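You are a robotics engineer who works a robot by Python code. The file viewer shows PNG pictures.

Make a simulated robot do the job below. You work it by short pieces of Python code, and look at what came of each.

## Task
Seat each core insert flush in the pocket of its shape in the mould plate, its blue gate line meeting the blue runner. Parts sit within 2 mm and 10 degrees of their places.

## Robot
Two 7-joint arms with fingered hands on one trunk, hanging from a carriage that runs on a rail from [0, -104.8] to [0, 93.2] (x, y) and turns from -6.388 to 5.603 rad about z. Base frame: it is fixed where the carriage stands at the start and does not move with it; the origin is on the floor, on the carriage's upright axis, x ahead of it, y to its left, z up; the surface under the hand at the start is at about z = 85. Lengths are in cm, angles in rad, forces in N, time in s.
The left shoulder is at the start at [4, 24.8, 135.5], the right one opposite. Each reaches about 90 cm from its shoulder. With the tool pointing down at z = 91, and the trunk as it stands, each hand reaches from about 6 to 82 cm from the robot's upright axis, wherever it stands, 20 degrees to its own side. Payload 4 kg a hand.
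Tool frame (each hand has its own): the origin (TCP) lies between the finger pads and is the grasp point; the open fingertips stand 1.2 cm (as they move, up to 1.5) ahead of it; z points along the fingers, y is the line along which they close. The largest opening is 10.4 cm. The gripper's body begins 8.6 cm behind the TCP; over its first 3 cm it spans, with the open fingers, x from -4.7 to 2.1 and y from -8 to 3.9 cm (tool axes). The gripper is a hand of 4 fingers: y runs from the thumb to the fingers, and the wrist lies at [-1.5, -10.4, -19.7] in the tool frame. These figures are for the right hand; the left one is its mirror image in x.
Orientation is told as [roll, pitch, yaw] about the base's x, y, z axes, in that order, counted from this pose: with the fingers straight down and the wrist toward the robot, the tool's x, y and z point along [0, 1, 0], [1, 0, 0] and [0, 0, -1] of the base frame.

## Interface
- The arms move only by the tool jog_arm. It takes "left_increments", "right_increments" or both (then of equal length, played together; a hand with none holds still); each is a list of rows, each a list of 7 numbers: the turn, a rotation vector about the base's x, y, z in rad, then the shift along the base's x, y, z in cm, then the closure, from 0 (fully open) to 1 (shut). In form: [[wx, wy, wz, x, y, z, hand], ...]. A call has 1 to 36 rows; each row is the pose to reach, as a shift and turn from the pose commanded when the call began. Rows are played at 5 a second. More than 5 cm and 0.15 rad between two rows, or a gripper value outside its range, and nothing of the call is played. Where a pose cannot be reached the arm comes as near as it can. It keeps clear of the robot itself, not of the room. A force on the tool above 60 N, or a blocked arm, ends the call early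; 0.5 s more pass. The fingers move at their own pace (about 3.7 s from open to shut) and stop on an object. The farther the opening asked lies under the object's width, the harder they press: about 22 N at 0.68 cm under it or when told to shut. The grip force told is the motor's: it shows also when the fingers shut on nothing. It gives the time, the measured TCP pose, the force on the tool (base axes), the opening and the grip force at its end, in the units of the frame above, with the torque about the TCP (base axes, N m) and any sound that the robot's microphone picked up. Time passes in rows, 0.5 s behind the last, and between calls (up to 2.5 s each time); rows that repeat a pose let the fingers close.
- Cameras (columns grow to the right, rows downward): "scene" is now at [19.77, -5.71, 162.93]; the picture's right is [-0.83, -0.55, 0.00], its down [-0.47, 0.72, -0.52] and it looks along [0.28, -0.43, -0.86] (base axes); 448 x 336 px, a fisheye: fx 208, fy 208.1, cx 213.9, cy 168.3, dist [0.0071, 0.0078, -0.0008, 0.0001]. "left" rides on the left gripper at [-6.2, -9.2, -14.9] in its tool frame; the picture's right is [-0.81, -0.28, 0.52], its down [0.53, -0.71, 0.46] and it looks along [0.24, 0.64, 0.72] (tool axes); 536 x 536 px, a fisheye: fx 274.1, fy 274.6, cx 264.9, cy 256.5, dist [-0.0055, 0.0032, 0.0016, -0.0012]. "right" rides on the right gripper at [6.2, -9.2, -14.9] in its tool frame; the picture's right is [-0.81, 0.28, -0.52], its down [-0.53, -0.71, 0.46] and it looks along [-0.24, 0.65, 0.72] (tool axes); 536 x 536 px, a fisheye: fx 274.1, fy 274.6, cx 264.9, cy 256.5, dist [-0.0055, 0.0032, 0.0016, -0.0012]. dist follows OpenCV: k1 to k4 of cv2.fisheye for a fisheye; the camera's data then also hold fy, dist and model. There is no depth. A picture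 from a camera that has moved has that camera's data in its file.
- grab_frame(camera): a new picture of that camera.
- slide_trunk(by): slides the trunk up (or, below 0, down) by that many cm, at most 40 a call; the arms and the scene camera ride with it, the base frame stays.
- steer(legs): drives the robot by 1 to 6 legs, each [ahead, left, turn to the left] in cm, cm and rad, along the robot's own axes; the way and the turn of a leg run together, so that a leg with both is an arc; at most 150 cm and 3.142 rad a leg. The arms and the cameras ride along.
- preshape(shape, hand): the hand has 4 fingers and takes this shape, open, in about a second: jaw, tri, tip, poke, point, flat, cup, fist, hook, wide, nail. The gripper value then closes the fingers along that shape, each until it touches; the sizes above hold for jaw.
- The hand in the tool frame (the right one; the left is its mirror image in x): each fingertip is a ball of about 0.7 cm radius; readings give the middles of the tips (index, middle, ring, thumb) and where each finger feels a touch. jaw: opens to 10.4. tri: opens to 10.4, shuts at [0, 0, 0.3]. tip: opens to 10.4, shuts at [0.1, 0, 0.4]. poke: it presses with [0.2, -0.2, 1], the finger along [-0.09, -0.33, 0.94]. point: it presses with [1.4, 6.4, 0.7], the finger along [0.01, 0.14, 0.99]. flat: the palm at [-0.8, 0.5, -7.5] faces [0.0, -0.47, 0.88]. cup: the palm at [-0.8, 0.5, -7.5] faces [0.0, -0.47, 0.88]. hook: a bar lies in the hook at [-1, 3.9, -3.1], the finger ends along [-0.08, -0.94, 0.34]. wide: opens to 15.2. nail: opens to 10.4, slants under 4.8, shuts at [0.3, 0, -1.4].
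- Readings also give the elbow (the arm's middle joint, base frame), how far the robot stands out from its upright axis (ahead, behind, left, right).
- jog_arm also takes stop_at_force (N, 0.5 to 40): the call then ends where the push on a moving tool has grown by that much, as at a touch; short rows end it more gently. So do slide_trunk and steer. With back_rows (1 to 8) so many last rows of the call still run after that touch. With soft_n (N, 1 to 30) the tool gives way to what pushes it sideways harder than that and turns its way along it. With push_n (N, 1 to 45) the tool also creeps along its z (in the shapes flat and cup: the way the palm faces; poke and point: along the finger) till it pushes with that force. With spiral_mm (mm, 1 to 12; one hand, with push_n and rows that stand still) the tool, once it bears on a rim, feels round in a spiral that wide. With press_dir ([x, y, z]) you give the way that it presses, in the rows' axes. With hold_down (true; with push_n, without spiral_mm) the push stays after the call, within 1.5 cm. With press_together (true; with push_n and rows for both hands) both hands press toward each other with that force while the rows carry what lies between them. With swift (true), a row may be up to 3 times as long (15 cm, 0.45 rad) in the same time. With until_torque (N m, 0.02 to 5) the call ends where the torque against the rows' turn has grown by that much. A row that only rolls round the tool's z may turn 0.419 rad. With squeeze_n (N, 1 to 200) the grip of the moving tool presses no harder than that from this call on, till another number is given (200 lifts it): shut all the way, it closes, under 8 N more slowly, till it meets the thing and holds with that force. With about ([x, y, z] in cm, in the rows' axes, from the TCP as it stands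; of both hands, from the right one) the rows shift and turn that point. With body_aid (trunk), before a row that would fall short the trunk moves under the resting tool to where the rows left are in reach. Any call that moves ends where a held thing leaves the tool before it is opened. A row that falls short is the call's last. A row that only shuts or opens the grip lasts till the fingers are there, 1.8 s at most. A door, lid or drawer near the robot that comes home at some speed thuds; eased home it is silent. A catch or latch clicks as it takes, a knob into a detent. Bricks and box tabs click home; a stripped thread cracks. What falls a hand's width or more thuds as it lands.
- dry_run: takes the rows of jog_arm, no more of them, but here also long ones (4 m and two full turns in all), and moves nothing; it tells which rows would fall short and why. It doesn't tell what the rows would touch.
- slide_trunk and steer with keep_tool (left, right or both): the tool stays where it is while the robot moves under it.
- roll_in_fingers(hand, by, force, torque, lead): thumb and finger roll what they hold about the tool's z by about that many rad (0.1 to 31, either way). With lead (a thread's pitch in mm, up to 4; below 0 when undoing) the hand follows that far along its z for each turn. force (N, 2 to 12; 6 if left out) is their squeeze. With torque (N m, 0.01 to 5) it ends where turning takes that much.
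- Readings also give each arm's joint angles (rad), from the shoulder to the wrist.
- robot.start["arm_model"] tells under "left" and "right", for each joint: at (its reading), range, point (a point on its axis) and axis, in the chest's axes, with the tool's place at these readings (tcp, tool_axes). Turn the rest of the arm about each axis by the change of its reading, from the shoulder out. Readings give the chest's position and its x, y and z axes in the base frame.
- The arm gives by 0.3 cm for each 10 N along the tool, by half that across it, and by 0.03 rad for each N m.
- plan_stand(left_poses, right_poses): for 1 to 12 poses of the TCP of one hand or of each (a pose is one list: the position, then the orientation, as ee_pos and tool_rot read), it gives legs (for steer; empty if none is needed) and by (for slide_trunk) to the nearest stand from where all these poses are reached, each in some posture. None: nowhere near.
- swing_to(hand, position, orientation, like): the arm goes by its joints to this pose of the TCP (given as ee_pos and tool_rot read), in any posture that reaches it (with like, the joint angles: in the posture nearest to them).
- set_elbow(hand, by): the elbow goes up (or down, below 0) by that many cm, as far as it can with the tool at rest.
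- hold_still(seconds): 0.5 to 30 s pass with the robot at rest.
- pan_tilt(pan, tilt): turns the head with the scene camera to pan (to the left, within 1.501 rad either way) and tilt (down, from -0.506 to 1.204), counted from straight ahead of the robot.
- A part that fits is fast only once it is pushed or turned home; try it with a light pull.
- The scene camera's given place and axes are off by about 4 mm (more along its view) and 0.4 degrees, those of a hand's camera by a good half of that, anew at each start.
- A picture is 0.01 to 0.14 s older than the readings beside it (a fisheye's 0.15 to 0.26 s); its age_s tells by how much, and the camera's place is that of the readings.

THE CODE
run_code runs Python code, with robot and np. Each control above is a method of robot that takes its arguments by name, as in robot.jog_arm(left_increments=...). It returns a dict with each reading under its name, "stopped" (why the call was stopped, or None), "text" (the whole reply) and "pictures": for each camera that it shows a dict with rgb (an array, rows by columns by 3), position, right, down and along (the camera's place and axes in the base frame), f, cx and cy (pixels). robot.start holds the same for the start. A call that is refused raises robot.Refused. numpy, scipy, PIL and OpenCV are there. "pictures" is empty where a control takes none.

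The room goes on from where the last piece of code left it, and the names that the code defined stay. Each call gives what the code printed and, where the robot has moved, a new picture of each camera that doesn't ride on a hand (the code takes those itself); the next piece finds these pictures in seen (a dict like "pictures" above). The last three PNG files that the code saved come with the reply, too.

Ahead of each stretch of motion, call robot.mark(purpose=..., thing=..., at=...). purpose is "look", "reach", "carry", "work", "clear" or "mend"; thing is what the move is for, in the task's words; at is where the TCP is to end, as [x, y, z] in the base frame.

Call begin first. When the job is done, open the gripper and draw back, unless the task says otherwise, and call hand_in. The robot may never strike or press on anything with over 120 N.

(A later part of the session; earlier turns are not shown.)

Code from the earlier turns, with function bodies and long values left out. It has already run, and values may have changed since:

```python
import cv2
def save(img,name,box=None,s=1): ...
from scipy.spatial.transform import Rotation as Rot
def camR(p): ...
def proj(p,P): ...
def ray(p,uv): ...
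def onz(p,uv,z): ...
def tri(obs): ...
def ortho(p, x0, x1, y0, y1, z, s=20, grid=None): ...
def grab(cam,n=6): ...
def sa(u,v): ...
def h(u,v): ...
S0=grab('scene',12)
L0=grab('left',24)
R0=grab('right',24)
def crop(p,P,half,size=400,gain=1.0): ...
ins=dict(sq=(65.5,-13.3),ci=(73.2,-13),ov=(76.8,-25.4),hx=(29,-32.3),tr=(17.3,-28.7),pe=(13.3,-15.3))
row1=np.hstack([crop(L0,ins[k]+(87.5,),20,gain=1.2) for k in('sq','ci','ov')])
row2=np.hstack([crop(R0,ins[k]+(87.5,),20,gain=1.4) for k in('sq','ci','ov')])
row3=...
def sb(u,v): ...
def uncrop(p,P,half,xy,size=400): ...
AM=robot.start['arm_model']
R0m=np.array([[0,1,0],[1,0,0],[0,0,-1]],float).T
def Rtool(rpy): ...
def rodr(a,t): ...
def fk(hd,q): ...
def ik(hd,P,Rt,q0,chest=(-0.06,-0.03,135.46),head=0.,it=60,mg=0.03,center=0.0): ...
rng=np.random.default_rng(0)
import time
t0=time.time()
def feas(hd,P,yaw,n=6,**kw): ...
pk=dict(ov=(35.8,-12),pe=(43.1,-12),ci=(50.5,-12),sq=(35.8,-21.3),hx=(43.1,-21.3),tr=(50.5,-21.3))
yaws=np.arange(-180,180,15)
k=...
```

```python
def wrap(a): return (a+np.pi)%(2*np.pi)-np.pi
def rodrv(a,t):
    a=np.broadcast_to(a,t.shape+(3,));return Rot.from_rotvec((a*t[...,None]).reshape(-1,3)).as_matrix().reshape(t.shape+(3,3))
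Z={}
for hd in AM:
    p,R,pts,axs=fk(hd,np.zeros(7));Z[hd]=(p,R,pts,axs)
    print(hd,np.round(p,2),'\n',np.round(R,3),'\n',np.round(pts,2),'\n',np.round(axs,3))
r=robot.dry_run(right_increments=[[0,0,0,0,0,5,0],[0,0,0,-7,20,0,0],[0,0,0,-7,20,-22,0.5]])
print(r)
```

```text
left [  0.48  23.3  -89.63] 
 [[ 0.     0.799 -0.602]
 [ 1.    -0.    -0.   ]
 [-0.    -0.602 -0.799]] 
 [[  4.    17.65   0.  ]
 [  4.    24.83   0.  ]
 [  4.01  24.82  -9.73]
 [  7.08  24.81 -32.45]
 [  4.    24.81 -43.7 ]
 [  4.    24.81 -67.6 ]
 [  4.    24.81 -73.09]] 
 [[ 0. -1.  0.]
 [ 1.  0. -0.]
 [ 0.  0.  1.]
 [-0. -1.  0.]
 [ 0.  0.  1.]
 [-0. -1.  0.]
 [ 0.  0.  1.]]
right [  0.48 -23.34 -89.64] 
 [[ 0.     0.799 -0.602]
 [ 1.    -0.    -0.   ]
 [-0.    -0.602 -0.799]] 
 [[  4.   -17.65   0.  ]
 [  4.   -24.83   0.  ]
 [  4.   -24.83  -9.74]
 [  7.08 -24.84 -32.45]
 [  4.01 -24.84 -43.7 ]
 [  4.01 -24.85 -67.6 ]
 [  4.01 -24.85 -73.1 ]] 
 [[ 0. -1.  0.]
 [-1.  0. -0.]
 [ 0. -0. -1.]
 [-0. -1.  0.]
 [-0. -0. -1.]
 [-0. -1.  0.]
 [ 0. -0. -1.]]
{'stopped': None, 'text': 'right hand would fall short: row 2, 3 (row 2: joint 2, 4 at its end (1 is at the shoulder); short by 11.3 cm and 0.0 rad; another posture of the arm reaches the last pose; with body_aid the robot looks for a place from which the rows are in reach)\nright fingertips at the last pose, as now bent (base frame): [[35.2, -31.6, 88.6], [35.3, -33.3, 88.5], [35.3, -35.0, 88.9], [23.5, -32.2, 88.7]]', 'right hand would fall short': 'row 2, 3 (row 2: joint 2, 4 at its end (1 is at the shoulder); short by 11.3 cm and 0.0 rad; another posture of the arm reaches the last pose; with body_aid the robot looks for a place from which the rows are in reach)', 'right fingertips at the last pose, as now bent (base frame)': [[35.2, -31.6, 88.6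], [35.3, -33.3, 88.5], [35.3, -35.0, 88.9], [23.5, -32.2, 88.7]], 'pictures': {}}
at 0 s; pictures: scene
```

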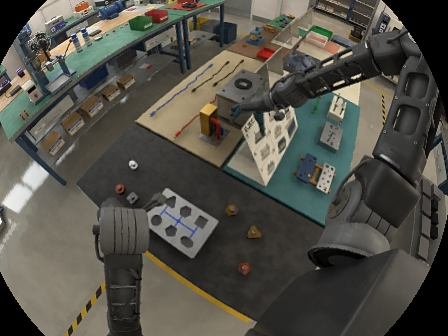

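```python
ua=np.array([3.08,0,-32.45]);fa=np.array([-3.08,0,-35.15])
q4s=np.linspace(0.19,2.513,400);ds=np.array([np.linalg.norm(ua+rodr([0,1,0],-q)@fa) for q in q4s])
print(ds.max(),ds.min())
SW=np.radians(np.arange(-180,180,6))
def aik(hd,P,Rt,chest,head,sw=SW):
    sg=1 if hd=='left' else -1
    Rh=rodr([0,0,1],head);P=Rh.T@(np.array(P,float)-chest);Rt=Rh.T@Rt
    p0,Rz0,pts,_=Z[hd];R7=Rt@Rz0.T;W=P+R7@(pts[5]-p0);S=np.array([4,sg*24.83,0]);v=W-S;d=np.linalg.norm(v)
    if d>ds.max()-1.0 or d<ds.min()+.5: return None
    q4=np.interp(-d,-ds,q4s);R4=rodr([0,1,0],-q4);w=ua+R4@fa;n=v/d;m=w/np.linalg.norm(w)
    e=ua-m*(ua@m);e/=np.linalg.norm(e);A=np.stack([m,e,np.cross(m,e)],1)
    dn=np.array([0,0,-1.])+n*n[2];dn/=np.linalg.norm(dn);out=np.cross(n,dn)*sg
    E=np.cos(sw)[:,None]*dn+np.sin(sw)[:,None]*out
    B=np.stack([np.broadcast_to(n,E.shape),E,np.cross(n,E)],2);R3=B@A.T
    a=Rot.from_matrix(R3).as_euler('YXZ');a2=np.stack([a[:,0]+np.pi,np.pi-a[:,1],a[:,2]+np.pi],1)
    b=Rot.from_matrix(np.swapaxes(R3@R4,1,2)@R7).as_euler('ZYZ');b2=np.stack([b[:,0]+np.pi,-b[:,1],b[:,2]+np.pi],1)
    Q=np.array([np.c_[wrap(x*[-1,sg,sg]),np.full(len(sw),q4),wrap(y*[sg,-1,sg])] for x in(a,a2) for y in(b,b2)])
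    rg=AM[hd]['rg'];mg=np.minimum(Q-rg[:,0],rg[:,1]-Q).min(-1)
    el=(S+R3@ua);return Q.reshape(-1,7),mg.reshape(-1),np.tile(el,(4,1)),W
for hd in AM:
    Q,mg,el,W=aik(hd,robot.start[hd+'_ee_pos'],Rtool([0,0,0]),np.array([0,0,135.46]),0)
    i=np.abs(Q-AM[hd]['at']).max(1).argmin();print(hd,Q[i].round(2),np.degrees(SW[i%len(SW)]),el[i])
import warnings;warnings.filterwarnings('ignore')
def bodyok(el,W):
    t=np.linspace(0,1,6)[:,None,None];pts=el[None]*(1-t)+W*t
    dx=np.maximum(np.abs(pts[...,0]-3)-11,0);dy=np.maximum(np.abs(pts[...,1])-16,0);dz=np.maximum(-18-pts[...,2],0)
    return (np.sqrt(dx**2+dy**2+dz**2)>6).all(0)
def bottleneck(hd,poses,chest,head,q0=None,step=.45,ret=False):
    best=None;hist=[]
    for P,yaw in poses:
        s=aik(hd,P,Rtool([0,0,yaw]),chest,head)
        if s is None: return -1 if not ret else (-1,None)
        Q,mg,el,W=s;ok=(mg>0)&bodyok(el,W)
        if not ok.any(): return -1 if not ret else (-1,None)
        Q,mg,el=Q[ok],mg[ok],el[ok]
        if best is None:
            best=mg if q0 is None else np.where(np.abs(Q-q0).max(1)<step,mg,-1);bp=None
        else:
            D=np.abs(Q[:,None]-Qp[None]).max(-1);M=np.where(D<step,best[None]-1e-3*D,-1);bp=M.argmax(1);best=np.minimum(M.max(1),mg)
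        Qp=Q;hist.append((Q,el,bp))
        if best.max()<0: return -1 if not ret else (-1,None)
    if not ret: return best.max()
    i=best.argmax();path=[]
    for Q,el,bp in hist[::-1]:
        path.append(np.r_[Q[i],rodr([0,0,1],head)@el[i]+chest]);i=bp[i] if bp is not None else 0
    return best.max(),np.array(path[::-1])
gate=dict(sq=87,ci=92,ov=80,hx=185,tr=5,pe=85);tgate=dict(sq=90,hx=90,tr=90,ci=-90,ov=-90,pe=-90)
offs=dict(sq=[0,180],ov=[0,180],hx=range(0,360,60),ci=range(0,360,45),tr=range(0,360,60),pe=range(0,360,72))
def options(hd,k,chest,head):
    res=[]
    for o in offs[k]:
        y0=(gate[k]+o+180)%360-180;d=(tgate[k]-gate[k]+180)%360-180
        for dd in([d] if abs(d)<150 else [d,d-np.sign(d)*360]):
            n=max(5,int(abs(dd)/12));a=np.array(ins[k]+(89,));b=np.array(pk[k]+(91,))
            m=bottleneck(hd,[(a+(b-a)*t,np.radians(y0+dd*t)) for t in np.linspace(0,1,n)],chest,head)
            if m>0: res.append((round(m,2),y0,int(y0+dd)))
    return sorted(res)[::-1]
t0=time.time()
for hd,heads,ys in(('right',(30,50,70),(-40,-25,-10,5,20)),('left',(-50,-70,-90),(-30,-15,0,15))):
    for H in heads:
        for y in ys:
            o={k:options(hd,k,np.array([0,y,135.46]),np.radians(H)) for k in ins}
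            print(hd,H,y,{k:(tuple(map(float,v[0])) if v else None) for k,v in o.items()})
print(time.time()-t0)
```

```text
67.87998767645917 26.87953374057146
left [ 0.69 -0.   -0.9   1.97  0.04 -2.    0.92] 29.999999999999996 [ 26.13892473  22.37140638 -23.79731559]
right [ 0.08  2.4  -0.88  2.19  0.67  0.07  1.4 ] 150.0 [  4.13215187 -48.54765537  22.35943335]
right 30 -40 {'sq': None, 'ci': None, 'ov': None, 'hx': (0.69, -175.0, -270.0), 'tr': (0.36, -115.0, -30.0), 'pe': (0.39, 157.0, -18.0)}
right 30 -25 {'sq': (0.27, 87.0, 90.0), 'ci': (0.6, 2.0, 180.0), 'ov': (0.4, 80.0, 270.0), 'hx': (0.39, -115.0, -210.0), 'tr': (0.33, -115.0, -30.0), 'pe': (0.44, -131.0, -306.0)}
right 30 -10 {'sq': (0.31, -93.0, -90.0), 'ci': (0.69, -43.0, 135.0), 'ov': (0.37, 80.0, 270.0), 'hx': (0.29, -175.0, -270.0), 'tr': (0.08, -175.0, -90.0), 'pe': (0.24, -131.0, -306.0)}
right 30 5 {'sq': (0.34, 87.0, 90.0), 'ci': (0.74, -43.0, 135.0), 'ov': (0.22, -100.0, -270.0), 'hx': (0.4, -175.0, -270.0), 'tr': (0.29, 125.0, 210.0), 'pe': (0.04, -131.0, -306.0)}
right 30 20 {'sq': (0.31, 87.0, 90.0), 'ci': (0.53, -43.0, 135.0), 'ov': None, 'hx': (0.67, -175.0, -270.0), 'tr': (0.53, 65.0, 150.0), 'pe': (0.3, 85.0, 270.0)}
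right 50 -40 {'sq': (0.31, 87.0, 90.0), 'ci': (0.65, 2.0, 180.0), 'ov': (0.42, 80.0, 270.0), 'hx': (0.52, -115.0, -210.0), 'tr': (0.38, -115.0, -30.0), 'pe': (0.53, -131.0, -306.0)}
right 50 -25 {'sq': (0.39, -93.0, -90.0), 'ci': (0.73, 2.0, 180.0), 'ov': (0.41, 80.0, 270.0), 'hx': (0.2, -175.0, -270.0), 'tr': (0.2, -115.0, -30.0), 'pe': (0.37, -59.0, -234.0)}
right 50 -10 {'sq': (0.12, 87.0, 90.0), 'ci': (0.66, 2.0, 180.0), 'ov': (0.27, 80.0, 270.0), 'hx': (0.19, -175.0, -270.0), 'tr': (0.09, 65.0, 150.0), 'pe': (0.18, -59.0, -234.0)}
right 50 5 {'sq': (0.37, 87.0, 90.0), 'ci': (0.57, 47.0, 225.0), 'ov': (0.19, -100.0, 90.0), 'hx': (0.41, -175.0, -270.0), 'tr': (0.35, 125.0, 210.0), 'pe': None}
right 50 20 {'sq': (0.72, 87.0, 90.0), 'ci': (0.61, 47.0, 225.0), 'ov': (0.51, -100.0, -270.0), 'hx': (0.67, -175.0, -270.0), 'tr': (0.45, 5.0, 90.0), 'pe': (0.35, 13.0, 198.0)}
right 70 -40 {'sq': (0.41, -93.0, -90.0), 'ci': (0.75, 2.0, 180.0), 'ov': (0.48, 80.0, 270.0), 'hx': (0.29, -115.0, -210.0), 'tr': (0.35, -115.0, -30.0), 'pe': (0.44, -59.0, -234.0)}
right 70 -25 {'sq': (0.19, -93.0, -90.0), 'ci': (0.58, 2.0, 180.0), 'ov': (0.4, 80.0, 270.0), 'hx': (0.09, -175.0, -270.0), 'tr': (0.08, -115.0, -30.0), 'pe': (0.32, -59.0, -234.0)}
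right 70 -10 {'sq': (0.19, 87.0, 90.0), 'ci': (0.54, -43.0, -225.0), 'ov': (0.09, 80.0, 270.0), 'hx': (0.24, -175.0, -270.0), 'tr': (0.12, 125.0, 210.0), 'pe': (0.04, -59.0, -234.0)}
right 70 5 {'sq': (0.21, 87.0, 90.0), 'ci': (0.57, -88.0, -270.0), 'ov': (0.3, -100.0, -270.0), 'hx': (0.36, -175.0, -270.0), 'tr': (0.51, 125.0, 210.0), 'pe': (0.11, 13.0, 198.0)}
right 70 20 {'sq': (0.32, 87.0, 90.0), 'ci': (0.46, 47.0, -135.0), 'ov': (0.03, -100.0, 90.0), 'hx': (0.48, -175.0, -270.0), 'tr': (0.4, 125.0, 210.0), 'pe': (0.2, 157.0, -18.0)}
left -50 -30 {'sq': (0.15, 87.0, 90.0), 'ci': (0.57, -43.0, -225.0), 'ov': (0.21, 80.0, 270.0), 'hx': (0.27, -175.0, -270.0), 'tr': (0.21, 125.0, 210.0), 'pe': (0.06, 13.0, -162.0)}
left -50 -15 {'sq': (0.4, 87.0, 90.0), 'ci': (0.66, 2.0, -180.0), 'ov': (0.25, -100.0, -270.0), 'hx': (0.42, -175.0, -270.0), 'tr': (0.55, 125.0, 210.0), 'pe': (0.22, 85.0, 270.0)}
left -50 0 {'sq': (0.4, 87.0, 90.0), 'ci': (0.73, 2.0, -180.0), 'ov': None, 'hx': (0.59, -115.0, -210.0), 'tr': (0.64, -175.0, -90.0), 'pe': (0.33, 85.0, 270.0)}
left -50 15 {'sq': (0.78, -93.0, -90.0), 'ci': (0.66, 2.0, -180.0), 'ov': None, 'hx': (0.48, -55.0, -150.0), 'tr': (0.59, -115.0, -30.0), 'pe': (0.49, 157.0, 342.0)}
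left -70 -30 {'sq': (0.14, -93.0, -90.0), 'ci': (0.59, 92.0, 270.0), 'ov': (0.32, 80.0, 270.0), 'hx': (0.12, -175.0, -270.0), 'tr': (0.06, 125.0, 210.0), 'pe': (0.14, -59.0, -234.0)}
left -70 -15 {'sq': (0.15, 87.0, 90.0), 'ci': (0.54, 47.0, 225.0), 'ov': (0.08, -100.0, -270.0), 'hx': (0.34, -175.0, -270.0), 'tr': (0.31, 125.0, 210.0), 'pe': (0.08, 13.0, 198.0)}
left -70 0 {'sq': (0.41, 87.0, 90.0), 'ci': (0.56, 2.0, -180.0), 'ov': (0.38, -100.0, -270.0), 'hx': (0.45, -115.0, -210.0), 'tr': (0.69, 125.0, 210.0), 'pe': (0.29, 13.0, 198.0)}
left -70 15 {'sq': (0.5, -93.0, -90.0), 'ci': (0.76, 2.0, -180.0), 'ov': None, 'hx': (0.65, -55.0, -150.0), 'tr': (0.75, -175.0, -90.0), 'pe': (0.38, 85.0, 270.0)}
left -90 -30 {'sq': None, 'ci': (0.33, 2.0, 180.0), 'ov': (0.43, 80.0, 270.0), 'hx': (0.11, -115.0, -210.0), 'tr': (0.06, -115.0, -30.0), 'pe': (0.06, 157.0, 342.0)}
left -90 -15 {'sq': (0.08, 87.0, 90.0), 'ci': (0.61, 47.0, 225.0), 'ov': (0.19, 80.0, 270.0), 'hx': (0.19, -175.0, -270.0), 'tr': (0.15, 125.0, 210.0), 'pe': None}
left -90 0 {'sq': (0.39, 87.0, 90.0), 'ci': (0.59, -43.0, -225.0), 'ov': (0.18, -100.0, -270.0), 'hx': (0.48, -175.0, -270.0), 'tr': (0.48, 65.0, 150.0), 'pe': (0.2, 13.0, 198.0)}
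left -90 15 {'sq': (0.46, 87.0, 90.0), 'ci': (0.53, 47.0, -135.0), 'ov': (0.5, -100.0, -270.0), 'hx': (0.63, -115.0, -210.0), 'tr': (0.7, 125.0, 210.0), 'pe': (0.37, 13.0, 198.0)}
10.471460580825806
at 0 s; pictures: none, as the robot has not moved
```

```python
im=np.clip(S0['rgb'],0,255).astype(np.uint8);im=cv2.resize(im,None,fx=3,fy=3,interpolation=cv2.INTER_CUBIC)
for t in np.linspace(0,1,10):
    P=rodr([0,0,1],-np.pi/2*t)@np.array([36.4,-52.2,0])+[0,15*t,0]
    for z,c in((117,(255,0,0)),(85,(0,255,0)),(0,(0,128,255))):
        u,v=proj(S0,np.array([P[0],P[1],z]));cv2.circle(im,(int(u*3+1),int(v*3+1)),4,c,-1)
save(im,'a.png')
t0=time.time()
for dz in(-10,0,8):
  for H in(-60,-75,-90):
    for y in(0,7,14,21):
        o={k:options('left',k,np.array([0,y,135.46+dz]),np.radians(H)) for k in ins}
        if all(o.values()): print(dz,H,y,{k:[tuple(map(float,x)) for x in v[:(2 if k in('sq','ov') else 1)]] for k,v in o.items()})
print(time.time()-t0)
```

```text
-10 -60 0 {'sq': [(0.31, 87.0, 90.0), (0.05, -93.0, -90.0)], 'ci': [(0.52, 2.0, -180.0)], 'ov': [(0.32, -100.0, -270.0)], 'hx': [(0.38, -115.0, -210.0)], 'tr': [(0.63, 125.0, 210.0)], 'pe': [(0.03, 85.0, 270.0)]}
-10 -60 7 {'sq': [(0.3, 87.0, 90.0), (0.22, -93.0, -90.0)], 'ci': [(0.65, 2.0, -180.0)], 'ov': [(0.39, -100.0, -270.0)], 'hx': [(0.57, -115.0, -210.0)], 'tr': [(0.54, 125.0, 210.0)], 'pe': [(0.28, 13.0, 198.0)]}
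-10 -75 7 {'sq': [(0.24, 87.0, 90.0), (0.04, -93.0, -90.0)], 'ci': [(0.47, 2.0, -180.0)], 'ov': [(0.32, -100.0, -270.0)], 'hx': [(0.38, -115.0, -210.0)], 'tr': [(0.6, 125.0, 210.0)], 'pe': [(0.36, 13.0, 198.0)]}
-10 -75 14 {'sq': [(0.28, 87.0, 90.0), (0.22, -93.0, -90.0)], 'ci': [(0.58, 2.0, -180.0)], 'ov': [(0.4, -100.0, -270.0)], 'hx': [(0.55, -115.0, -210.0)], 'tr': [(0.58, 125.0, 210.0)], 'pe': [(0.37, 13.0, 198.0)]}
-10 -90 7 {'sq': [(0.3, 87.0, 90.0)], 'ci': [(0.5, 2.0, 180.0)], 'ov': [(0.13, -100.0, 90.0), (0.13, -100.0, -270.0)], 'hx': [(0.3, -175.0, -270.0)], 'tr': [(0.33, 125.0, 210.0)], 'pe': [(0.16, 13.0, 198.0)]}
-10 -90 14 {'sq': [(0.18, 87.0, 90.0), (0.05, -93.0, -90.0)], 'ci': [(0.58, 2.0, 180.0)], 'ov': [(0.34, -100.0, -270.0), (0.2, -100.0, 90.0)], 'hx': [(0.4, -115.0, -210.0)], 'tr': [(0.57, 125.0, 210.0)], 'pe': [(0.36, 13.0, 198.0)]}
-10 -90 21 {'sq': [(0.27, 87.0, 90.0), (0.23, -93.0, -90.0)], 'ci': [(0.51, 2.0, -180.0)], 'ov': [(0.36, -100.0, -270.0)], 'hx': [(0.54, -115.0, -210.0)], 'tr': [(0.6, 125.0, 210.0)], 'pe': [(0.37, 13.0, 198.0)]}
0 -75 0 {'sq': [(0.42, 87.0, 90.0), (0.13, -93.0, -90.0)], 'ci': [(0.53, -43.0, -225.0)], 'ov': [(0.32, -100.0, -270.0)], 'hx': [(0.46, -175.0, -270.0)], 'tr': [(0.62, 125.0, 210.0)], 'pe': [(0.29, 13.0, 198.0)]}
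0 -75 7 {'sq': [(0.44, 87.0, 90.0), (0.25, -93.0, -90.0)], 'ci': [(0.62, 2.0, -180.0)], 'ov': [(0.48, -100.0, -270.0)], 'hx': [(0.58, -115.0, -210.0)], 'tr': [(0.71, 125.0, 210.0)], 'pe': [(0.33, 13.0, 198.0)]}
0 -90 0 {'sq': [(0.39, 87.0, 90.0), (0.05, -93.0, -90.0)], 'ci': [(0.59, -43.0, -225.0)], 'ov': [(0.18, -100.0, -270.0), (0.03, 80.0, 270.0)], 'hx': [(0.48, -175.0, -270.0)], 'tr': [(0.48, 65.0, 150.0)], 'pe': [(0.2, 13.0, 198.0)]}
0 -90 7 {'sq': [(0.29, 87.0, 90.0), (0.13, -93.0, -90.0)], 'ci': [(0.56, -88.0, -270.0)], 'ov': [(0.33, -100.0, -270.0)], 'hx': [(0.46, -175.0, -270.0)], 'tr': [(0.55, 125.0, 210.0)], 'pe': [(0.35, 13.0, 198.0)]}
0 -90 14 {'sq': [(0.46, 87.0, 90.0), (0.26, -93.0, -90.0)], 'ci': [(0.52, 47.0, -135.0)], 'ov': [(0.52, -100.0, -270.0)], 'hx': [(0.6, -115.0, -210.0)], 'tr': [(0.71, 125.0, 210.0)], 'pe': [(0.37, 13.0, 198.0)]}
8 -90 0 {'sq': [(0.56, 87.0, 90.0), (0.29, -93.0, -90.0)], 'ci': [(0.4, 47.0, -135.0)], 'ov': [(0.39, -100.0, -270.0)], 'hx': [(0.64, -175.0, -270.0)], 'tr': [(0.57, 65.0, 150.0)], 'pe': [(0.33, 13.0, 198.0)]}
14.465109586715698
at 0 s; pictures: a.png
```

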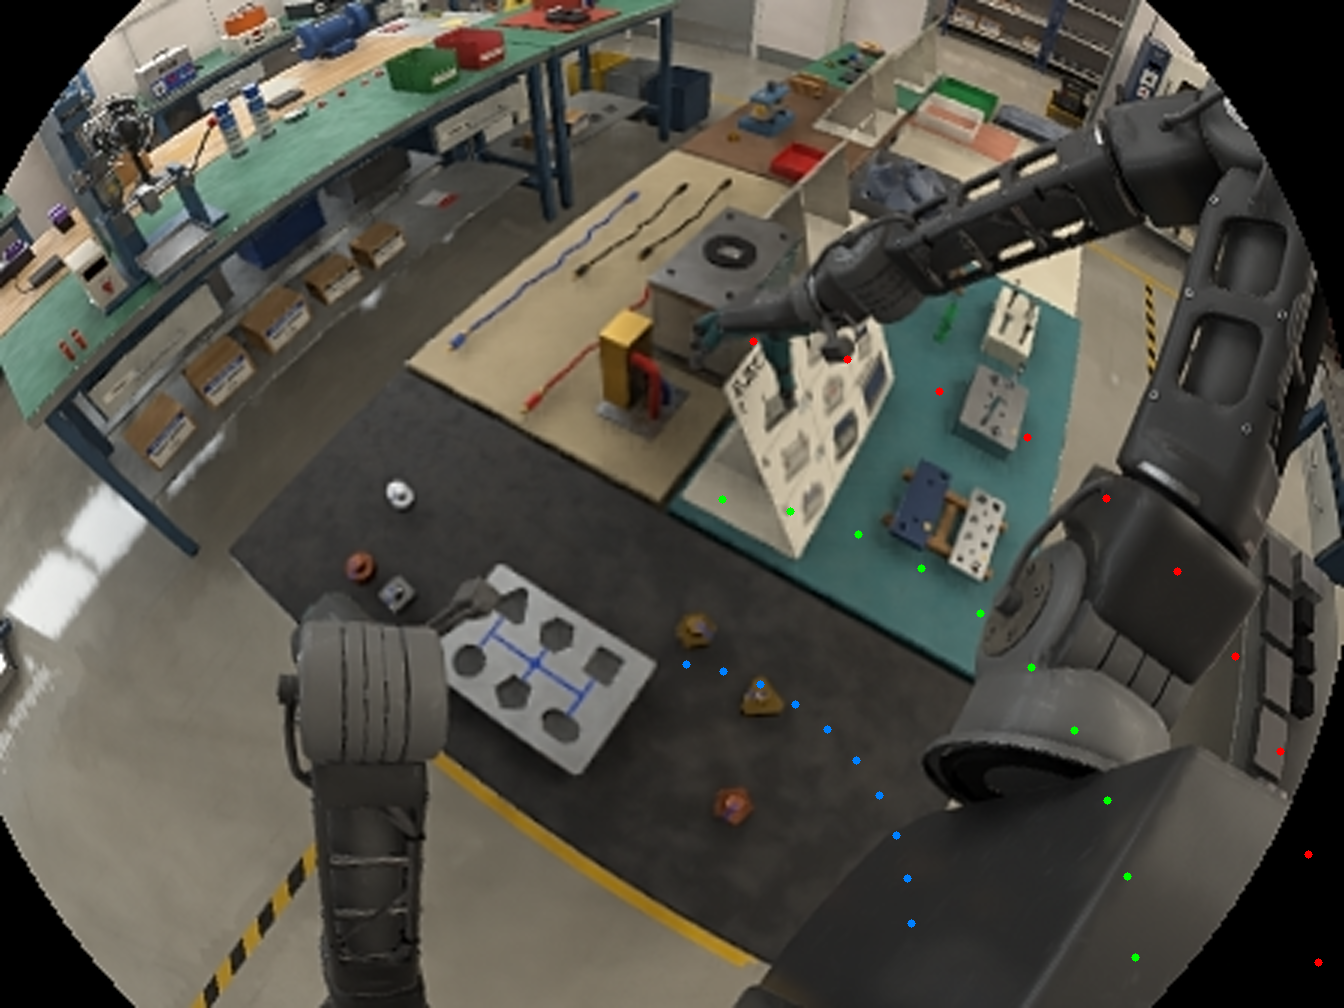

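```python
print(onz(S0,[(1240/3,700/3),(1265/3,540/3)],15),onz(S0,[(1335/3,420/3)],85))
def seg(a,ya,b,yb):
    a=np.array(a,float);b=np.array(b,float);n=int(max(3,abs(yb-ya)/8,np.linalg.norm(b-a)/3))
    return [(a+(b-a)*t,np.radians(ya+(yb-ya)*t)) for t in np.linspace(0,1,n+1)[1:]]
def whole(H,y,plan,dz=0,show=False):
    ch=np.array([0,y,135.46+dz]);P=rodr([0,0,1],np.radians(H))@np.array([45.7,-5.45,113.6+dz])+[0,y,0];yw=H
    poses=[(P,np.radians(H))];idx=[]
    for k,a,b in plan:
        poses+=seg(P,yw,ins[k]+(89,),a);idx.append((k+' g',len(poses)-1))
        poses+=seg(ins[k]+(89,),a,pk[k]+(91,),b);idx.append((k+' p',len(poses)-1));P=pk[k]+(91,);yw=b
    m,path=bottleneck('left',poses,ch,np.radians(H),q0=np.array(AM['left']['at']),ret=True,step=.35)
    if show and path is not None:
        for n,i in idx: print(n,path[i].round(2))
    return m
np.set_printoptions(suppress=True,linewidth=160)
for H,y in((-75,7),(-80,10),(-90,14),(-90,17)):
    print(H,y)
    for k in ins: print('  ',k,[tuple(map(float,x)) for x in options('left',k,np.array([0,y,135.46]),np.radians(H))])
    for plan in([('hx',-55,-150),('tr',-115,-30),('pe',13,-162),('sq',-93,-90),('ci',2,-180),('ov',-100,-270)],
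                [('hx',-55,-150),('tr',-175,-90),('pe',-203,-18),('sq',-93,-90),('ci',2,-180),('ov',-100,-270)]):
        print([round(float(whole(H,y,plan[:n])),2) for n in range(1,7)])
whole(-75,7,plan,show=True)
```

```text
[[-136.16537568 -125.78163215   15.        ]
 [-147.30971949 -203.05837771   15.        ]] [[-110.34181174 -183.06197128   85.        ]]
-75 7
   sq [(0.44, 87.0, 90.0), (0.25, -93.0, -90.0)]
   ci [(0.62, 2.0, -180.0), (0.55, -43.0, -225.0), (0.51, 47.0, -135.0), (0.43, 47.0, 225.0), (0.4, -88.0, -270.0), (0.39, 2.0, 180.0), (0.38, 92.0, 270.0), (0.37, -133.0, -315.0), (0.36, 92.0, -90.0), (0.2, -43.0, 135.0), (0.17, -133.0, 45.0), (0.01, -88.0, 90.0)]
   ov [(0.48, -100.0, -270.0)]
   hx [(0.58, -115.0, -210.0), (0.43, -175.0, -270.0), (0.42, -55.0, -150.0), (0.37, 125.0, 30.0), (0.23, 5.0, -90.0), (0.13, 65.0, -30.0)]
   tr [(0.71, 125.0, 210.0), (0.49, -175.0, -90.0), (0.46, 65.0, 150.0), (0.38, 5.0, 90.0), (0.31, -115.0, -30.0), (0.28, -55.0, 30.0)]
   pe [(0.33, 13.0, 198.0), (0.22, 85.0, 270.0), (0.16, -59.0, 126.0), (0.1, -131.0, -306.0), (0.09, -59.0, -234.0), (0.07, 157.0, 342.0), (0.06, 13.0, -162.0), (0.03, -131.0, 54.0), (0.02, 157.0, -18.0)]
[0.05, 0.05, 0.04, 0.04, 0.04, 0.04]
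[0.05, 0.05, 0.05, 0.04, 0.04, 0.04]
-80 10
   sq [(0.43, 87.0, 90.0), (0.26, -93.0, -90.0)]
   ci [(0.69, 2.0, -180.0), (0.55, -43.0, -225.0), (0.51, 47.0, -135.0), (0.43, -88.0, -270.0), (0.42, 47.0, 225.0), (0.37, 92.0, -90.0), (0.37, -133.0, -315.0), (0.36, 2.0, 180.0), (0.35, 92.0, 270.0), (0.17, -43.0, 135.0), (0.16, -133.0, 45.0), (0.01, -88.0, 90.0)]
   ov [(0.47, -100.0, -270.0)]
   hx [(0.6, -115.0, -210.0), (0.44, -55.0, -150.0), (0.43, -175.0, -270.0), (0.37, 125.0, 30.0), (0.24, 5.0, -90.0), (0.15, 65.0, -30.0)]
   tr [(0.71, 125.0, 210.0), (0.5, -175.0, -90.0), (0.45, 65.0, 150.0), (0.38, 5.0, 90.0), (0.32, -115.0, -30.0), (0.3, -55.0, 30.0)]
   pe [(0.35, 13.0, 198.0), (0.22, 85.0, 270.0), (0.2, -59.0, 126.0), (0.11, -59.0, -234.0), (0.09, -131.0, -306.0), (0.08, 157.0, 342.0), (0.07, 13.0, -162.0), (0.03, 157.0, -18.0), (0.02, -131.0, 54.0)]
[0.05, 0.05, 0.04, 0.04, 0.04, 0.04]
[0.05, 0.05, 0.05, 0.04, 0.04, 0.04]
-90 14
   sq [(0.46, 87.0, 90.0), (0.26, -93.0, -90.0)]
   ci [(0.52, 47.0, -135.0), (0.48, -88.0, -270.0), (0.47, 47.0, 225.0), (0.47, -43.0, -225.0), (0.46, 2.0, -180.0), (0.39, 92.0, 270.0), (0.37, 92.0, -90.0), (0.37, -133.0, -315.0), (0.35, 2.0, 180.0), (0.2, -43.0, 135.0), (0.16, -133.0, 45.0), (0.08, -88.0, 90.0)]
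   ov [(0.52, -100.0, -270.0)]
   hx [(0.6, -115.0, -210.0), (0.47, -175.0, -270.0), (0.43, -55.0, -150.0), (0.37, 125.0, 30.0), (0.24, 5.0, -90.0), (0.14, 65.0, -30.0)]
   tr [(0.71, 125.0, 210.0), (0.5, -175.0, -90.0), (0.45, 65.0, 150.0), (0.38, 5.0, 90.0), (0.32, -115.0, -30.0), (0.3, -55.0, 30.0)]
   pe [(0.37, 13.0, 198.0), (0.23, 85.0, 270.0), (0.2, -59.0, 126.0), (0.1, -59.0, -234.0), (0.09, -131.0, -306.0), (0.08, 157.0, 342.0), (0.04, 157.0, -18.0), (0.03, -131.0, 54.0), (0.01, 13.0, -162.0)]
[0.05, 0.05, 0.01, 0.01, 0.01, 0.0]
[0.05, 0.05, 0.05, 0.04, 0.04, 0.04]
-90 17
   sq [(0.45, 87.0, 90.0), (0.32, -93.0, -90.0)]
   ci [(0.54, 47.0, -135.0), (0.54, 2.0, -180.0), (0.54, -43.0, -225.0), (0.47, -88.0, -270.0), (0.41, 92.0, -90.0), (0.37, -133.0, -315.0), (0.35, 47.0, 225.0), (0.35, 2.0, 180.0), (0.32, 92.0, 270.0), (0.22, -43.0, 135.0), (0.15, -133.0, 45.0), (0.08, -88.0, 90.0)]
   ov []
   hx [(0.69, -115.0, -210.0), (0.51, -55.0, -150.0), (0.47, -175.0, -270.0), (0.38, 125.0, 30.0), (0.31, 5.0, -90.0), (0.19, 65.0, -30.0)]
   tr [(0.71, 125.0, 210.0), (0.57, -175.0, -90.0), (0.44, 65.0, 150.0), (0.39, -115.0, -30.0), (0.38, 5.0, 90.0), (0.32, -55.0, 30.0)]
   pe [(0.35, 13.0, 198.0), (0.27, 85.0, 270.0), (0.23, -59.0, 126.0), (0.15, -59.0, -234.0), (0.13, 157.0, 342.0), (0.1, 157.0, -18.0), (0.1, -131.0, -306.0), (0.04, -131.0, 54.0), (0.02, 13.0, -162.0)]
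[0.05, 0.05, 0.02, 0.02, 0.01, -1.0]
[0.05, 0.05, 0.05, 0.04, 0.04, -1.0]
hx g [ -0.22  -0.22  -0.13   1.99  -0.49  -1.19   0.4   16.84  11.29 103.95]
hx p [ -0.2    0.67   0.13   1.84   1.29  -1.45  -1.25  44.17  16.81 110.1 ]
tr g [  0.03  -0.01  -0.19   1.79   0.66  -1.76  -1.41  25.32   5.46 103.12]
tr p [ -0.09  -0.07   0.66   1.99   0.5   -1.47  -0.87  24.57   9.9  102.87]
pe g [ -0.14   0.25  -0.45   2.05   0.83  -1.84  -1.54  31.    13.05 103.61]
pe p [ -0.56  -0.32   0.24   2.37  -0.5   -1.21   0.63  12.37  20.64 107.54]
sq g [ -0.32   0.53   0.66   1.59   1.12  -1.22  -0.93  40.9   20.18 109.05]
sq p [ -0.4   -0.21   0.3    2.27   0.31  -1.3   -0.64  16.82  17.28 104.87]
ci g [  0.51  -0.14   1.21   1.63  -0.61  -1.04   0.14  27.75  -7.14 107.6 ]
ci p [ -0.34   0.98   0.14   1.7    1.61  -1.58  -1.85  50.56  19.47 117.79]
ov g [  0.54   0.99  -0.46   0.64   1.8   -1.    -1.3   53.55   4.69 120.47]
ov p [  0.4    0.99  -0.95   2.01   1.27  -1.95  -2.48  52.27   7.09 117.75]
at 0 s; pictures: none, as the robot has not moved
```

```python
robot.mark(purpose='clear',thing='idle right hand, up from the stand-up card',at=[36.4,-52.2,117.0])
r=robot.jog_arm(right_increments=[[0,0,0,0,0,z,0] for z in(1.5,4.5,6.2)])
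print(r['stopped'],r['right_ee_pos'],r['right_wrist_force'],r['chest position'])
if r['stopped'] is None and r['right_ee_pos'][2]>116:
    robot.mark(purpose='reach',thing='core inserts near the mould plate',at=[25.2,-23.5,113.6])
    r=robot.steer(legs=[[-6.55,14.05,-0.873]])
    print(r['text'])
    r=robot.preshape(shape='tri',hand='left')
    print(r['text'])
    L1=grab('left',16);S1=grab('scene',4)
    save(L1['rgb'],'a.png',None,2)
```

```text
None [36.54, -52.03, 117.1] [-0.4, 0.0, -0.4] [-0.02, 0.0, 135.41]
time: 3.8
left_ee_pos: [25.23, -23.4, 113.56]
left_tool_rot: [0.0, 0.001, -0.872]
left_wrist_force: [0.3, 0.6, 0.3]
left_moment: [0.01, -0.01, 0.0]
left_grip_width: 10.36
left_grip_force: 0.0
left_shape: jaw
left_fingertips: [[-0.55, 5.79, 0.31], [1.05, 5.85, 0.31], [2.9, 5.96, 0.04], [-0.01, -5.89, 0.26]]
left_joint angles: [0.688, -0.003, -0.899, 1.972, 0.033, -2.002, 0.913]
left_elbow: [34.02, 9.26, 111.64]
right_ee_pos: [-16.68, -46.45, 117.05]
right_tool_rot: [0.0, -0.001, -0.871]
right_wrist_force: [-0.5, -0.2, -0.1]
right_moment: [0.05, 0.0, 0.0]
right_grip_width: 10.38
right_grip_force: 0.0
right_shape: jaw
right_fingertips: [[0.62, 5.83, 0.32], [-1.03, 5.86, 0.35], [-2.77, 5.84, 0.03], [0.0, -5.95, 0.17]]
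right_joint angles: [0.143, 2.562, -0.853, 2.197, 0.239, 0.204, 1.92]
right_elbow: [-32.75, -15.39, 161.51]
trunk travel left (down, up): [-47.6, 28.7]
robot x, y, heading: [0.1, 14.69, -0.876]
stands out: [53.3, 9.4, 31.7, 58.9]
chest position: [-0.1, 15.02, 135.34]
chest axes: [[0.6427, -0.7661, 0.0], [0.7661, 0.6427, -0.0004], [0.0003, 0.0003, 1.0]]
head pan, tilt: [-0.988, 1.03]
time: 4.7
left_ee_pos: [25.24, -23.42, 113.7]
left_tool_rot: [0.0, 0.001, -0.872]
left_wrist_force: [0.0, -0.6, -0.3]
left_moment: [0.01, 0.01, -0.01]
left_grip_width: 10.2
left_grip_force: 0.1
left_shape: tri
left_fingertips: [[-0.88, 5.8, 0.23], [0.92, 5.97, 0.44], [2.55, -0.72, -5.26], [0.06, -6.07, 0.16]]
left_joint angles: [0.688, -0.003, -0.899, 1.972, 0.033, -2.002, 0.913]
left_elbow: [34.02, 9.26, 111.64]
right_ee_pos: [-16.63, -46.39, 117.12]
right_tool_rot: [0.0, 0.001, -0.871]
right_wrist_force: [0.0, 0.3, 0.5]
right_moment: [-0.01, -0.03, -0.02]
right_grip_width: 10.38
right_grip_force: 0.0
right_shape: jaw
right_fingertips: [[0.62, 5.83, 0.32], [-1.03, 5.86, 0.35], [-2.77, 5.84, 0.03], [0.0, -5.95, 0.17]]
right_joint angles: [0.143, 2.562, -0.853, 2.197, 0.239, 0.204, 1.92]
right_elbow: [-32.46, -15.15, 161.3]
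trunk travel left (down, up): [-47.6, 28.7]
robot x, y, heading: [0.1, 14.71, -0.876]
stands out: [53.2, 9.4, 31.7, 58.9]
chest position: [-0.07, 15.07, 135.34]
chest axes: [[0.6426, -0.7662, 0.0], [0.7662, 0.6426, 0.0], [0.0, 0.0, 1.0]]
head pan, tilt: [-0.988, 1.03]
at 5 s; pictures: scene, a.png
```

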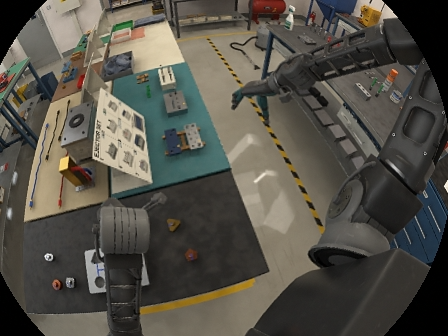

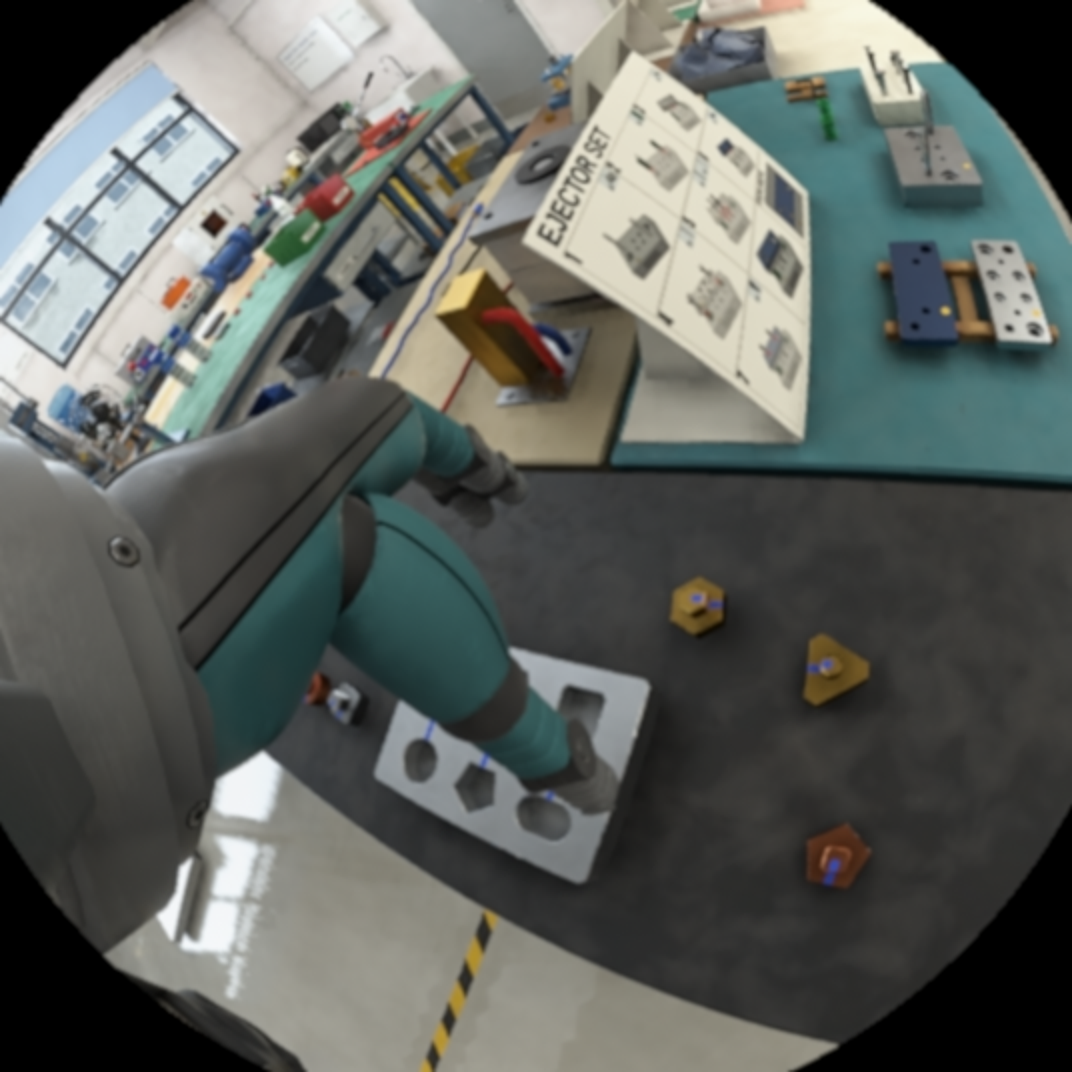

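```python
print(L1['position'],L1['age_s'],L1['sd'])
L1=grab('left',24)
print(L1['position'],L1['age_s'],L1['sd'])
def oc(p,c,z,half=4,s=50,gain=1.3,grid=1):
    q=dict(p);q['rgb']=np.asarray(p['rgb'],float)*gain
    return ortho(q,c[0]-half,c[0]+half+1e-6,c[1]-half,c[1]+half+1e-6,z,s,grid)
save(np.vstack([np.hstack([oc(L1,ins[k],z) for k in('hx','tr','pe')]) for z in(86.9,88.8)]+[np.hstack([oc(R0,ins['hx'],86.9),oc(R0,ins['hx'],88.8),oc(L0,ins['sq'],86.9)])]),'a.png')
```

```text
[ 14.5  -20.32 128.38] 0.239 4.701925362858164
[ 14.5  -20.32 128.38] 0.239 4.455230508283293
at 5 s; pictures: a.png
```

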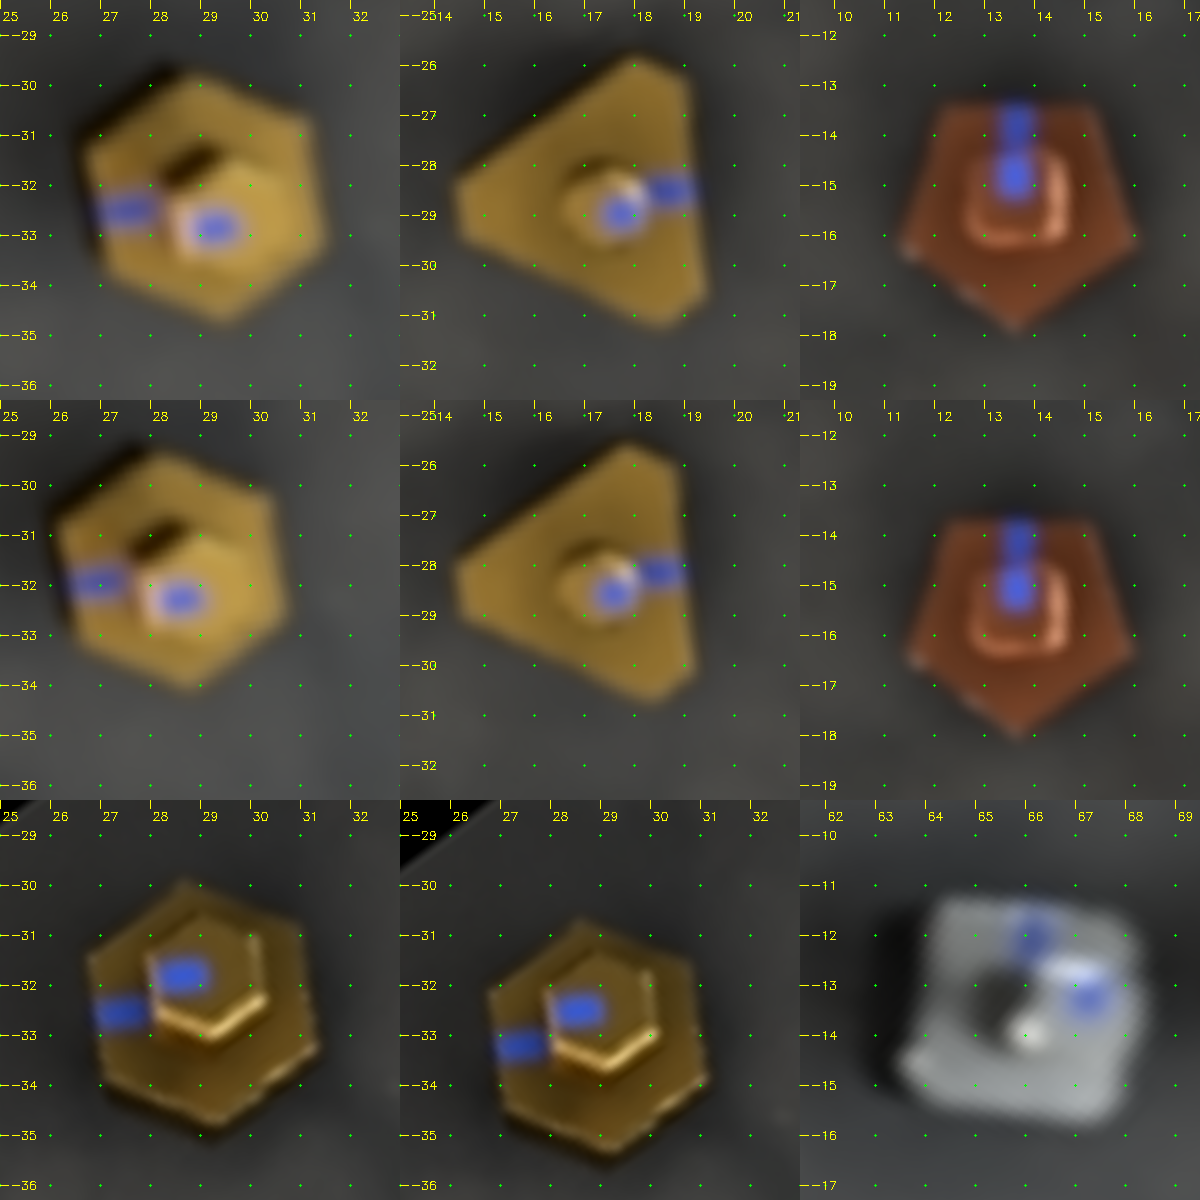

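```python
last=r
cmd=dict(p=np.array([25.235,-23.41,113.63]),R=Rtool([0,0.0005,-0.872]),g=0.0)
def brief(r):
    print('t',r['time'],'stop:',r['stopped'],'| pos',r['left_ee_pos'],'rot',r['left_tool_rot'],'yaw°%.1f'%np.degrees(r['left_tool_rot'][2]),'F',r['left_wrist_force'],'M',r['left_moment'],'w',r['left_grip_width'],'gf',r['left_grip_force'])
    print('   tips',r['left_fingertips'],'q',r['left_joint angles'],'el',r['left_elbow'],'chest',r['chest position'])
    for k in r:
        if k not in robot.start: print('   ',k,':',r[k])
def path(wps,yaw,v=3.6,w=0.135,nmin=2,rad=2.0,yawspan=(0,1),rp=(0,0),p0=None,R0=None,y0=None):
    """absolute poses through way points with rounded corners; yaw in degrees, unwrapped"""
    p0=cmd['p'] if p0 is None else p0;R0=cmd['R'] if R0 is None else R0
    e0=Rot.from_matrix(R0@R0m.T).as_euler('xyz');ref=cmd.get('yaw',e0[2]) if y0 is None else y0
    e0[2]=ref+wrap(e0[2]-ref);e1=np.array([rp[0],rp[1],np.radians(yaw)])
    W=[np.array(p0,float)]+[np.array(x,float) for x in wps];pts=[W[0]]
    for i in range(1,len(W)-1):
        a,b,c=W[i-1:i+2];la,lc=np.linalg.norm(a-b),np.linalg.norm(c-b)
        A=b+(a-b)/la*min(rad,la*.45);C=b+(c-b)/lc*min(rad,lc*.45)
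        pts+=[(1-t)**2*A+2*t*(1-t)*b+t*t*C for t in np.linspace(0,1,9)]
    pts=np.array(pts+[W[-1]]);s=np.r_[0,np.cumsum(np.linalg.norm(np.diff(pts,axis=0),axis=1)+1e-9)]
    u=np.linspace(0,1,600);P=np.stack([np.interp(u*s[-1],s,pts[:,i]) for i in range(3)],1)
    f=np.clip((u-yawspan[0])/(yawspan[1]-yawspan[0]),0,1);f=.6*f+.4*f*f*(3-2*f);E=e0+f[:,None]*(e1-e0)
    c=np.r_[0,np.cumsum(np.maximum(np.linalg.norm(np.diff(P,axis=0),axis=1)/v,np.linalg.norm(np.diff(E,axis=0),axis=1)/w)+1e-12)]
    n=max(nmin,int(np.ceil(c[-1]+1.5)));st=np.ones(n);st[0]=st[-1]=.45
    if n>4: st[1]=st[-2]=.85
    tt=np.cumsum(st)/st.sum()*c[-1]
    return [(np.array([np.interp(t,c,P[:,i]) for i in range(3)]),np.array([np.interp(t,c,E[:,i]) for i in range(3)])) for t in tt]
def rows_of(poses,g):
    rows=[];gs=np.broadcast_to(g,len(poses));prev=np.zeros(3)
    for (P,E),gg in zip(poses,gs):
        rv=Rot.from_matrix(Rtool(E)@cmd['R'].T).as_rotvec();n=np.linalg.norm(rv)
        if n>1e-6:
            alt=rv/n*(n-2*np.pi)
            if np.linalg.norm(alt-prev)<np.linalg.norm(rv-prev): rv=alt
        prev=rv;rows.append([float(x) for x in np.r_[rv,P-cmd['p'],gg]])
    return rows
LOG=[]
def play(poses,g=None,**kw):
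    global last
    g=cmd['g'] if g is None else g
    r=robot.jog_arm(left_increments=rows_of(poses,g),**kw);last=r
    cmd['g']=float(np.ravel(g)[-1]);P,E=poses[-1]
    if r['stopped'] is None and not any(k in kw for k in('push_n','soft_n')) and np.linalg.norm(P-r['left_ee_pos'])<.8:
        cmd.update(p=P.copy(),R=Rtool(E),yaw=E[2])
    else:
        cmd.update(p=np.array(r['left_ee_pos'],float),R=Rtool(r['left_tool_rot']),yaw=E[2]+wrap(r['left_tool_rot'][2]-E[2]));print('(cmd taken from reading)')
    LOG.append(({k:np.copy(v) for k,v in cmd.items()},{k:v for k,v in r.items() if k!='pictures'}))
    brief(r);print('   cmd',cmd['p'].round(2),'err',(np.array(r['left_ee_pos'])-cmd['p']).round(2));return r
def dry(poses):
    if len(poses)>36: poses=[poses[int(i)] for i in np.linspace(0,len(poses)-1,36).round()]
    print(robot.dry_run(left_increments=rows_of(poses,cmd['g']))['text'].split('\n')[0])
def shot(n=20):
    p=grab('left',n);p['tcp']=np.array(last['left_ee_pos']);p['rot']=np.array(last['left_tool_rot']);p['cmd']={k:np.copy(v) for k,v in cmd.items()};return p
L1.update(tcp=np.array(r['left_ee_pos']),rot=np.array(r['left_tool_rot']));L0.update(tcp=np.array(robot.start['left_ee_pos']),rot=np.array(robot.start['left_tool_rot']))
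ins.update(hx=(29.05,-32.3),tr=(17.35,-28.65),pe=(13.65,-15.4));gate.update(hx=187.5,tr=5,pe=89.5)
ps=path([(28.6,-31.3,99),(29.05,-32.3,93)],-52.5,v=3.0)
dry(ps)
robot.mark(purpose='reach',thing='hexagonal core insert',at=[29.05,-32.3,88.3])
r=play(ps,np.linspace(.1,.56,len(ps)))
L2=shot();save(L2['rgb'],'a.png',None,2)
save(np.hstack([oc(L2,ins['hx'],z) for z in(86.9,88.8)]),'b.png')
```

```text
every row is in reach
t 7.2 stop: None | pos [29.0, -32.23, 93.01] rot [0.002, -0.002, -0.92] yaw°-52.7 F [0.2, -0.4, -0.1] M [0.02, 0.0, 0.02] w 4.37 gf 0.1
   tips [[-0.91, 2.71, 0.36], [0.95, 2.8, 0.51], [2.51, -0.62, -5.52], [0.0, -2.79, 0.26]] q [0.599, -0.005, -0.981, 1.393, -0.028, -1.347, 0.948] el [32.2, 11.16, 109.6] chest [-0.07, 15.06, 135.33]
    left joints allow a turn about the tool's z of : [2.094, -0.698]
   cmd [ 29.05 -32.3   93.  ] err [-0.05  0.07  0.01]
at 7 s; pictures: scene, a.png, b.png
```

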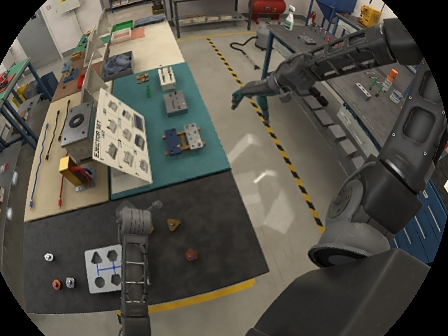

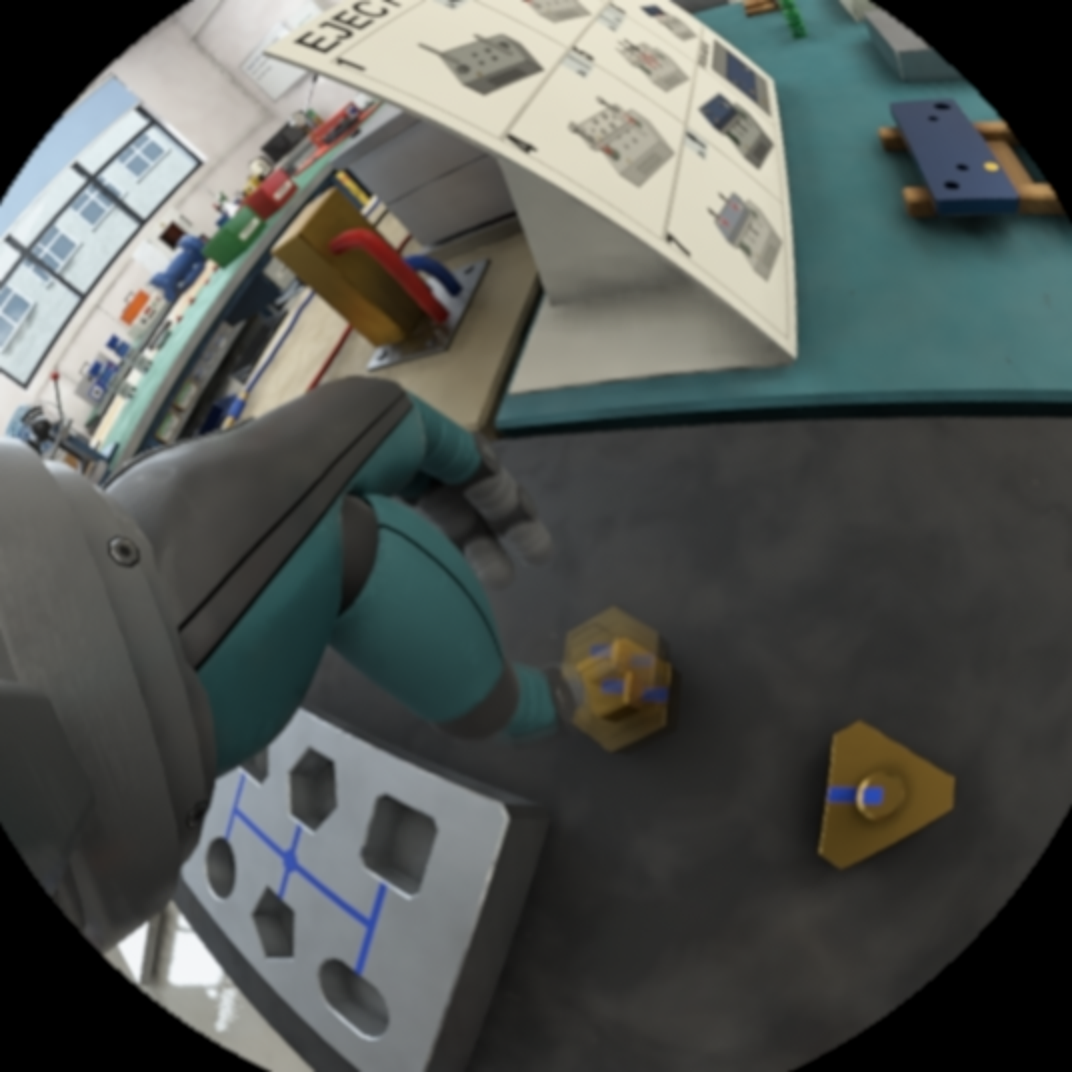

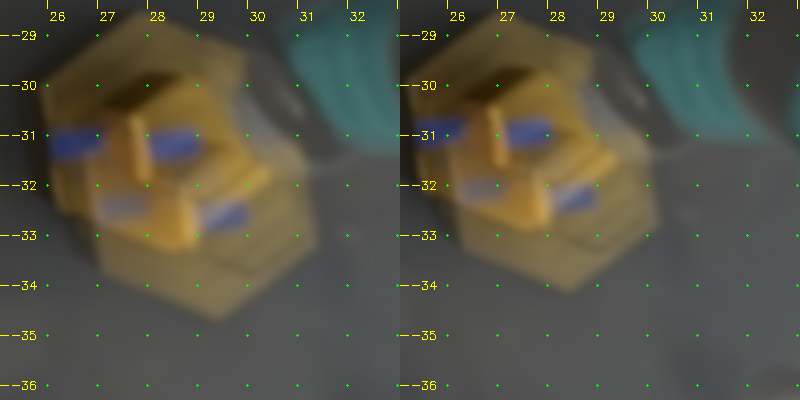

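```python
fr=[robot.grab_frame(camera='left')['pictures']['left'] for _ in range(6)]
ims=[crop(f,ins['hx']+(87.5,),55,gain=1.3) for f in fr]
save(np.vstack([np.hstack(ims[:3]),np.hstack(ims[3:])]),'a.png')
print([(f['position'],f['age_s']) for f in fr])
save(fr[0]['rgb'],'b.png',None,2)
```

```text
[(array([ 18.56, -28.62, 107.71]), 0.243), (array([ 18.56, -28.62, 107.71]), 0.243), (array([ 18.56, -28.62, 107.71]), 0.243), (array([ 18.56, -28.62, 107.71]), 0.243), (array([ 18.56, -28.62, 107.71]), 0.243), (array([ 18.56, -28.62, 107.71]), 0.243)]
at 7 s; pictures: a.png, b.png
```

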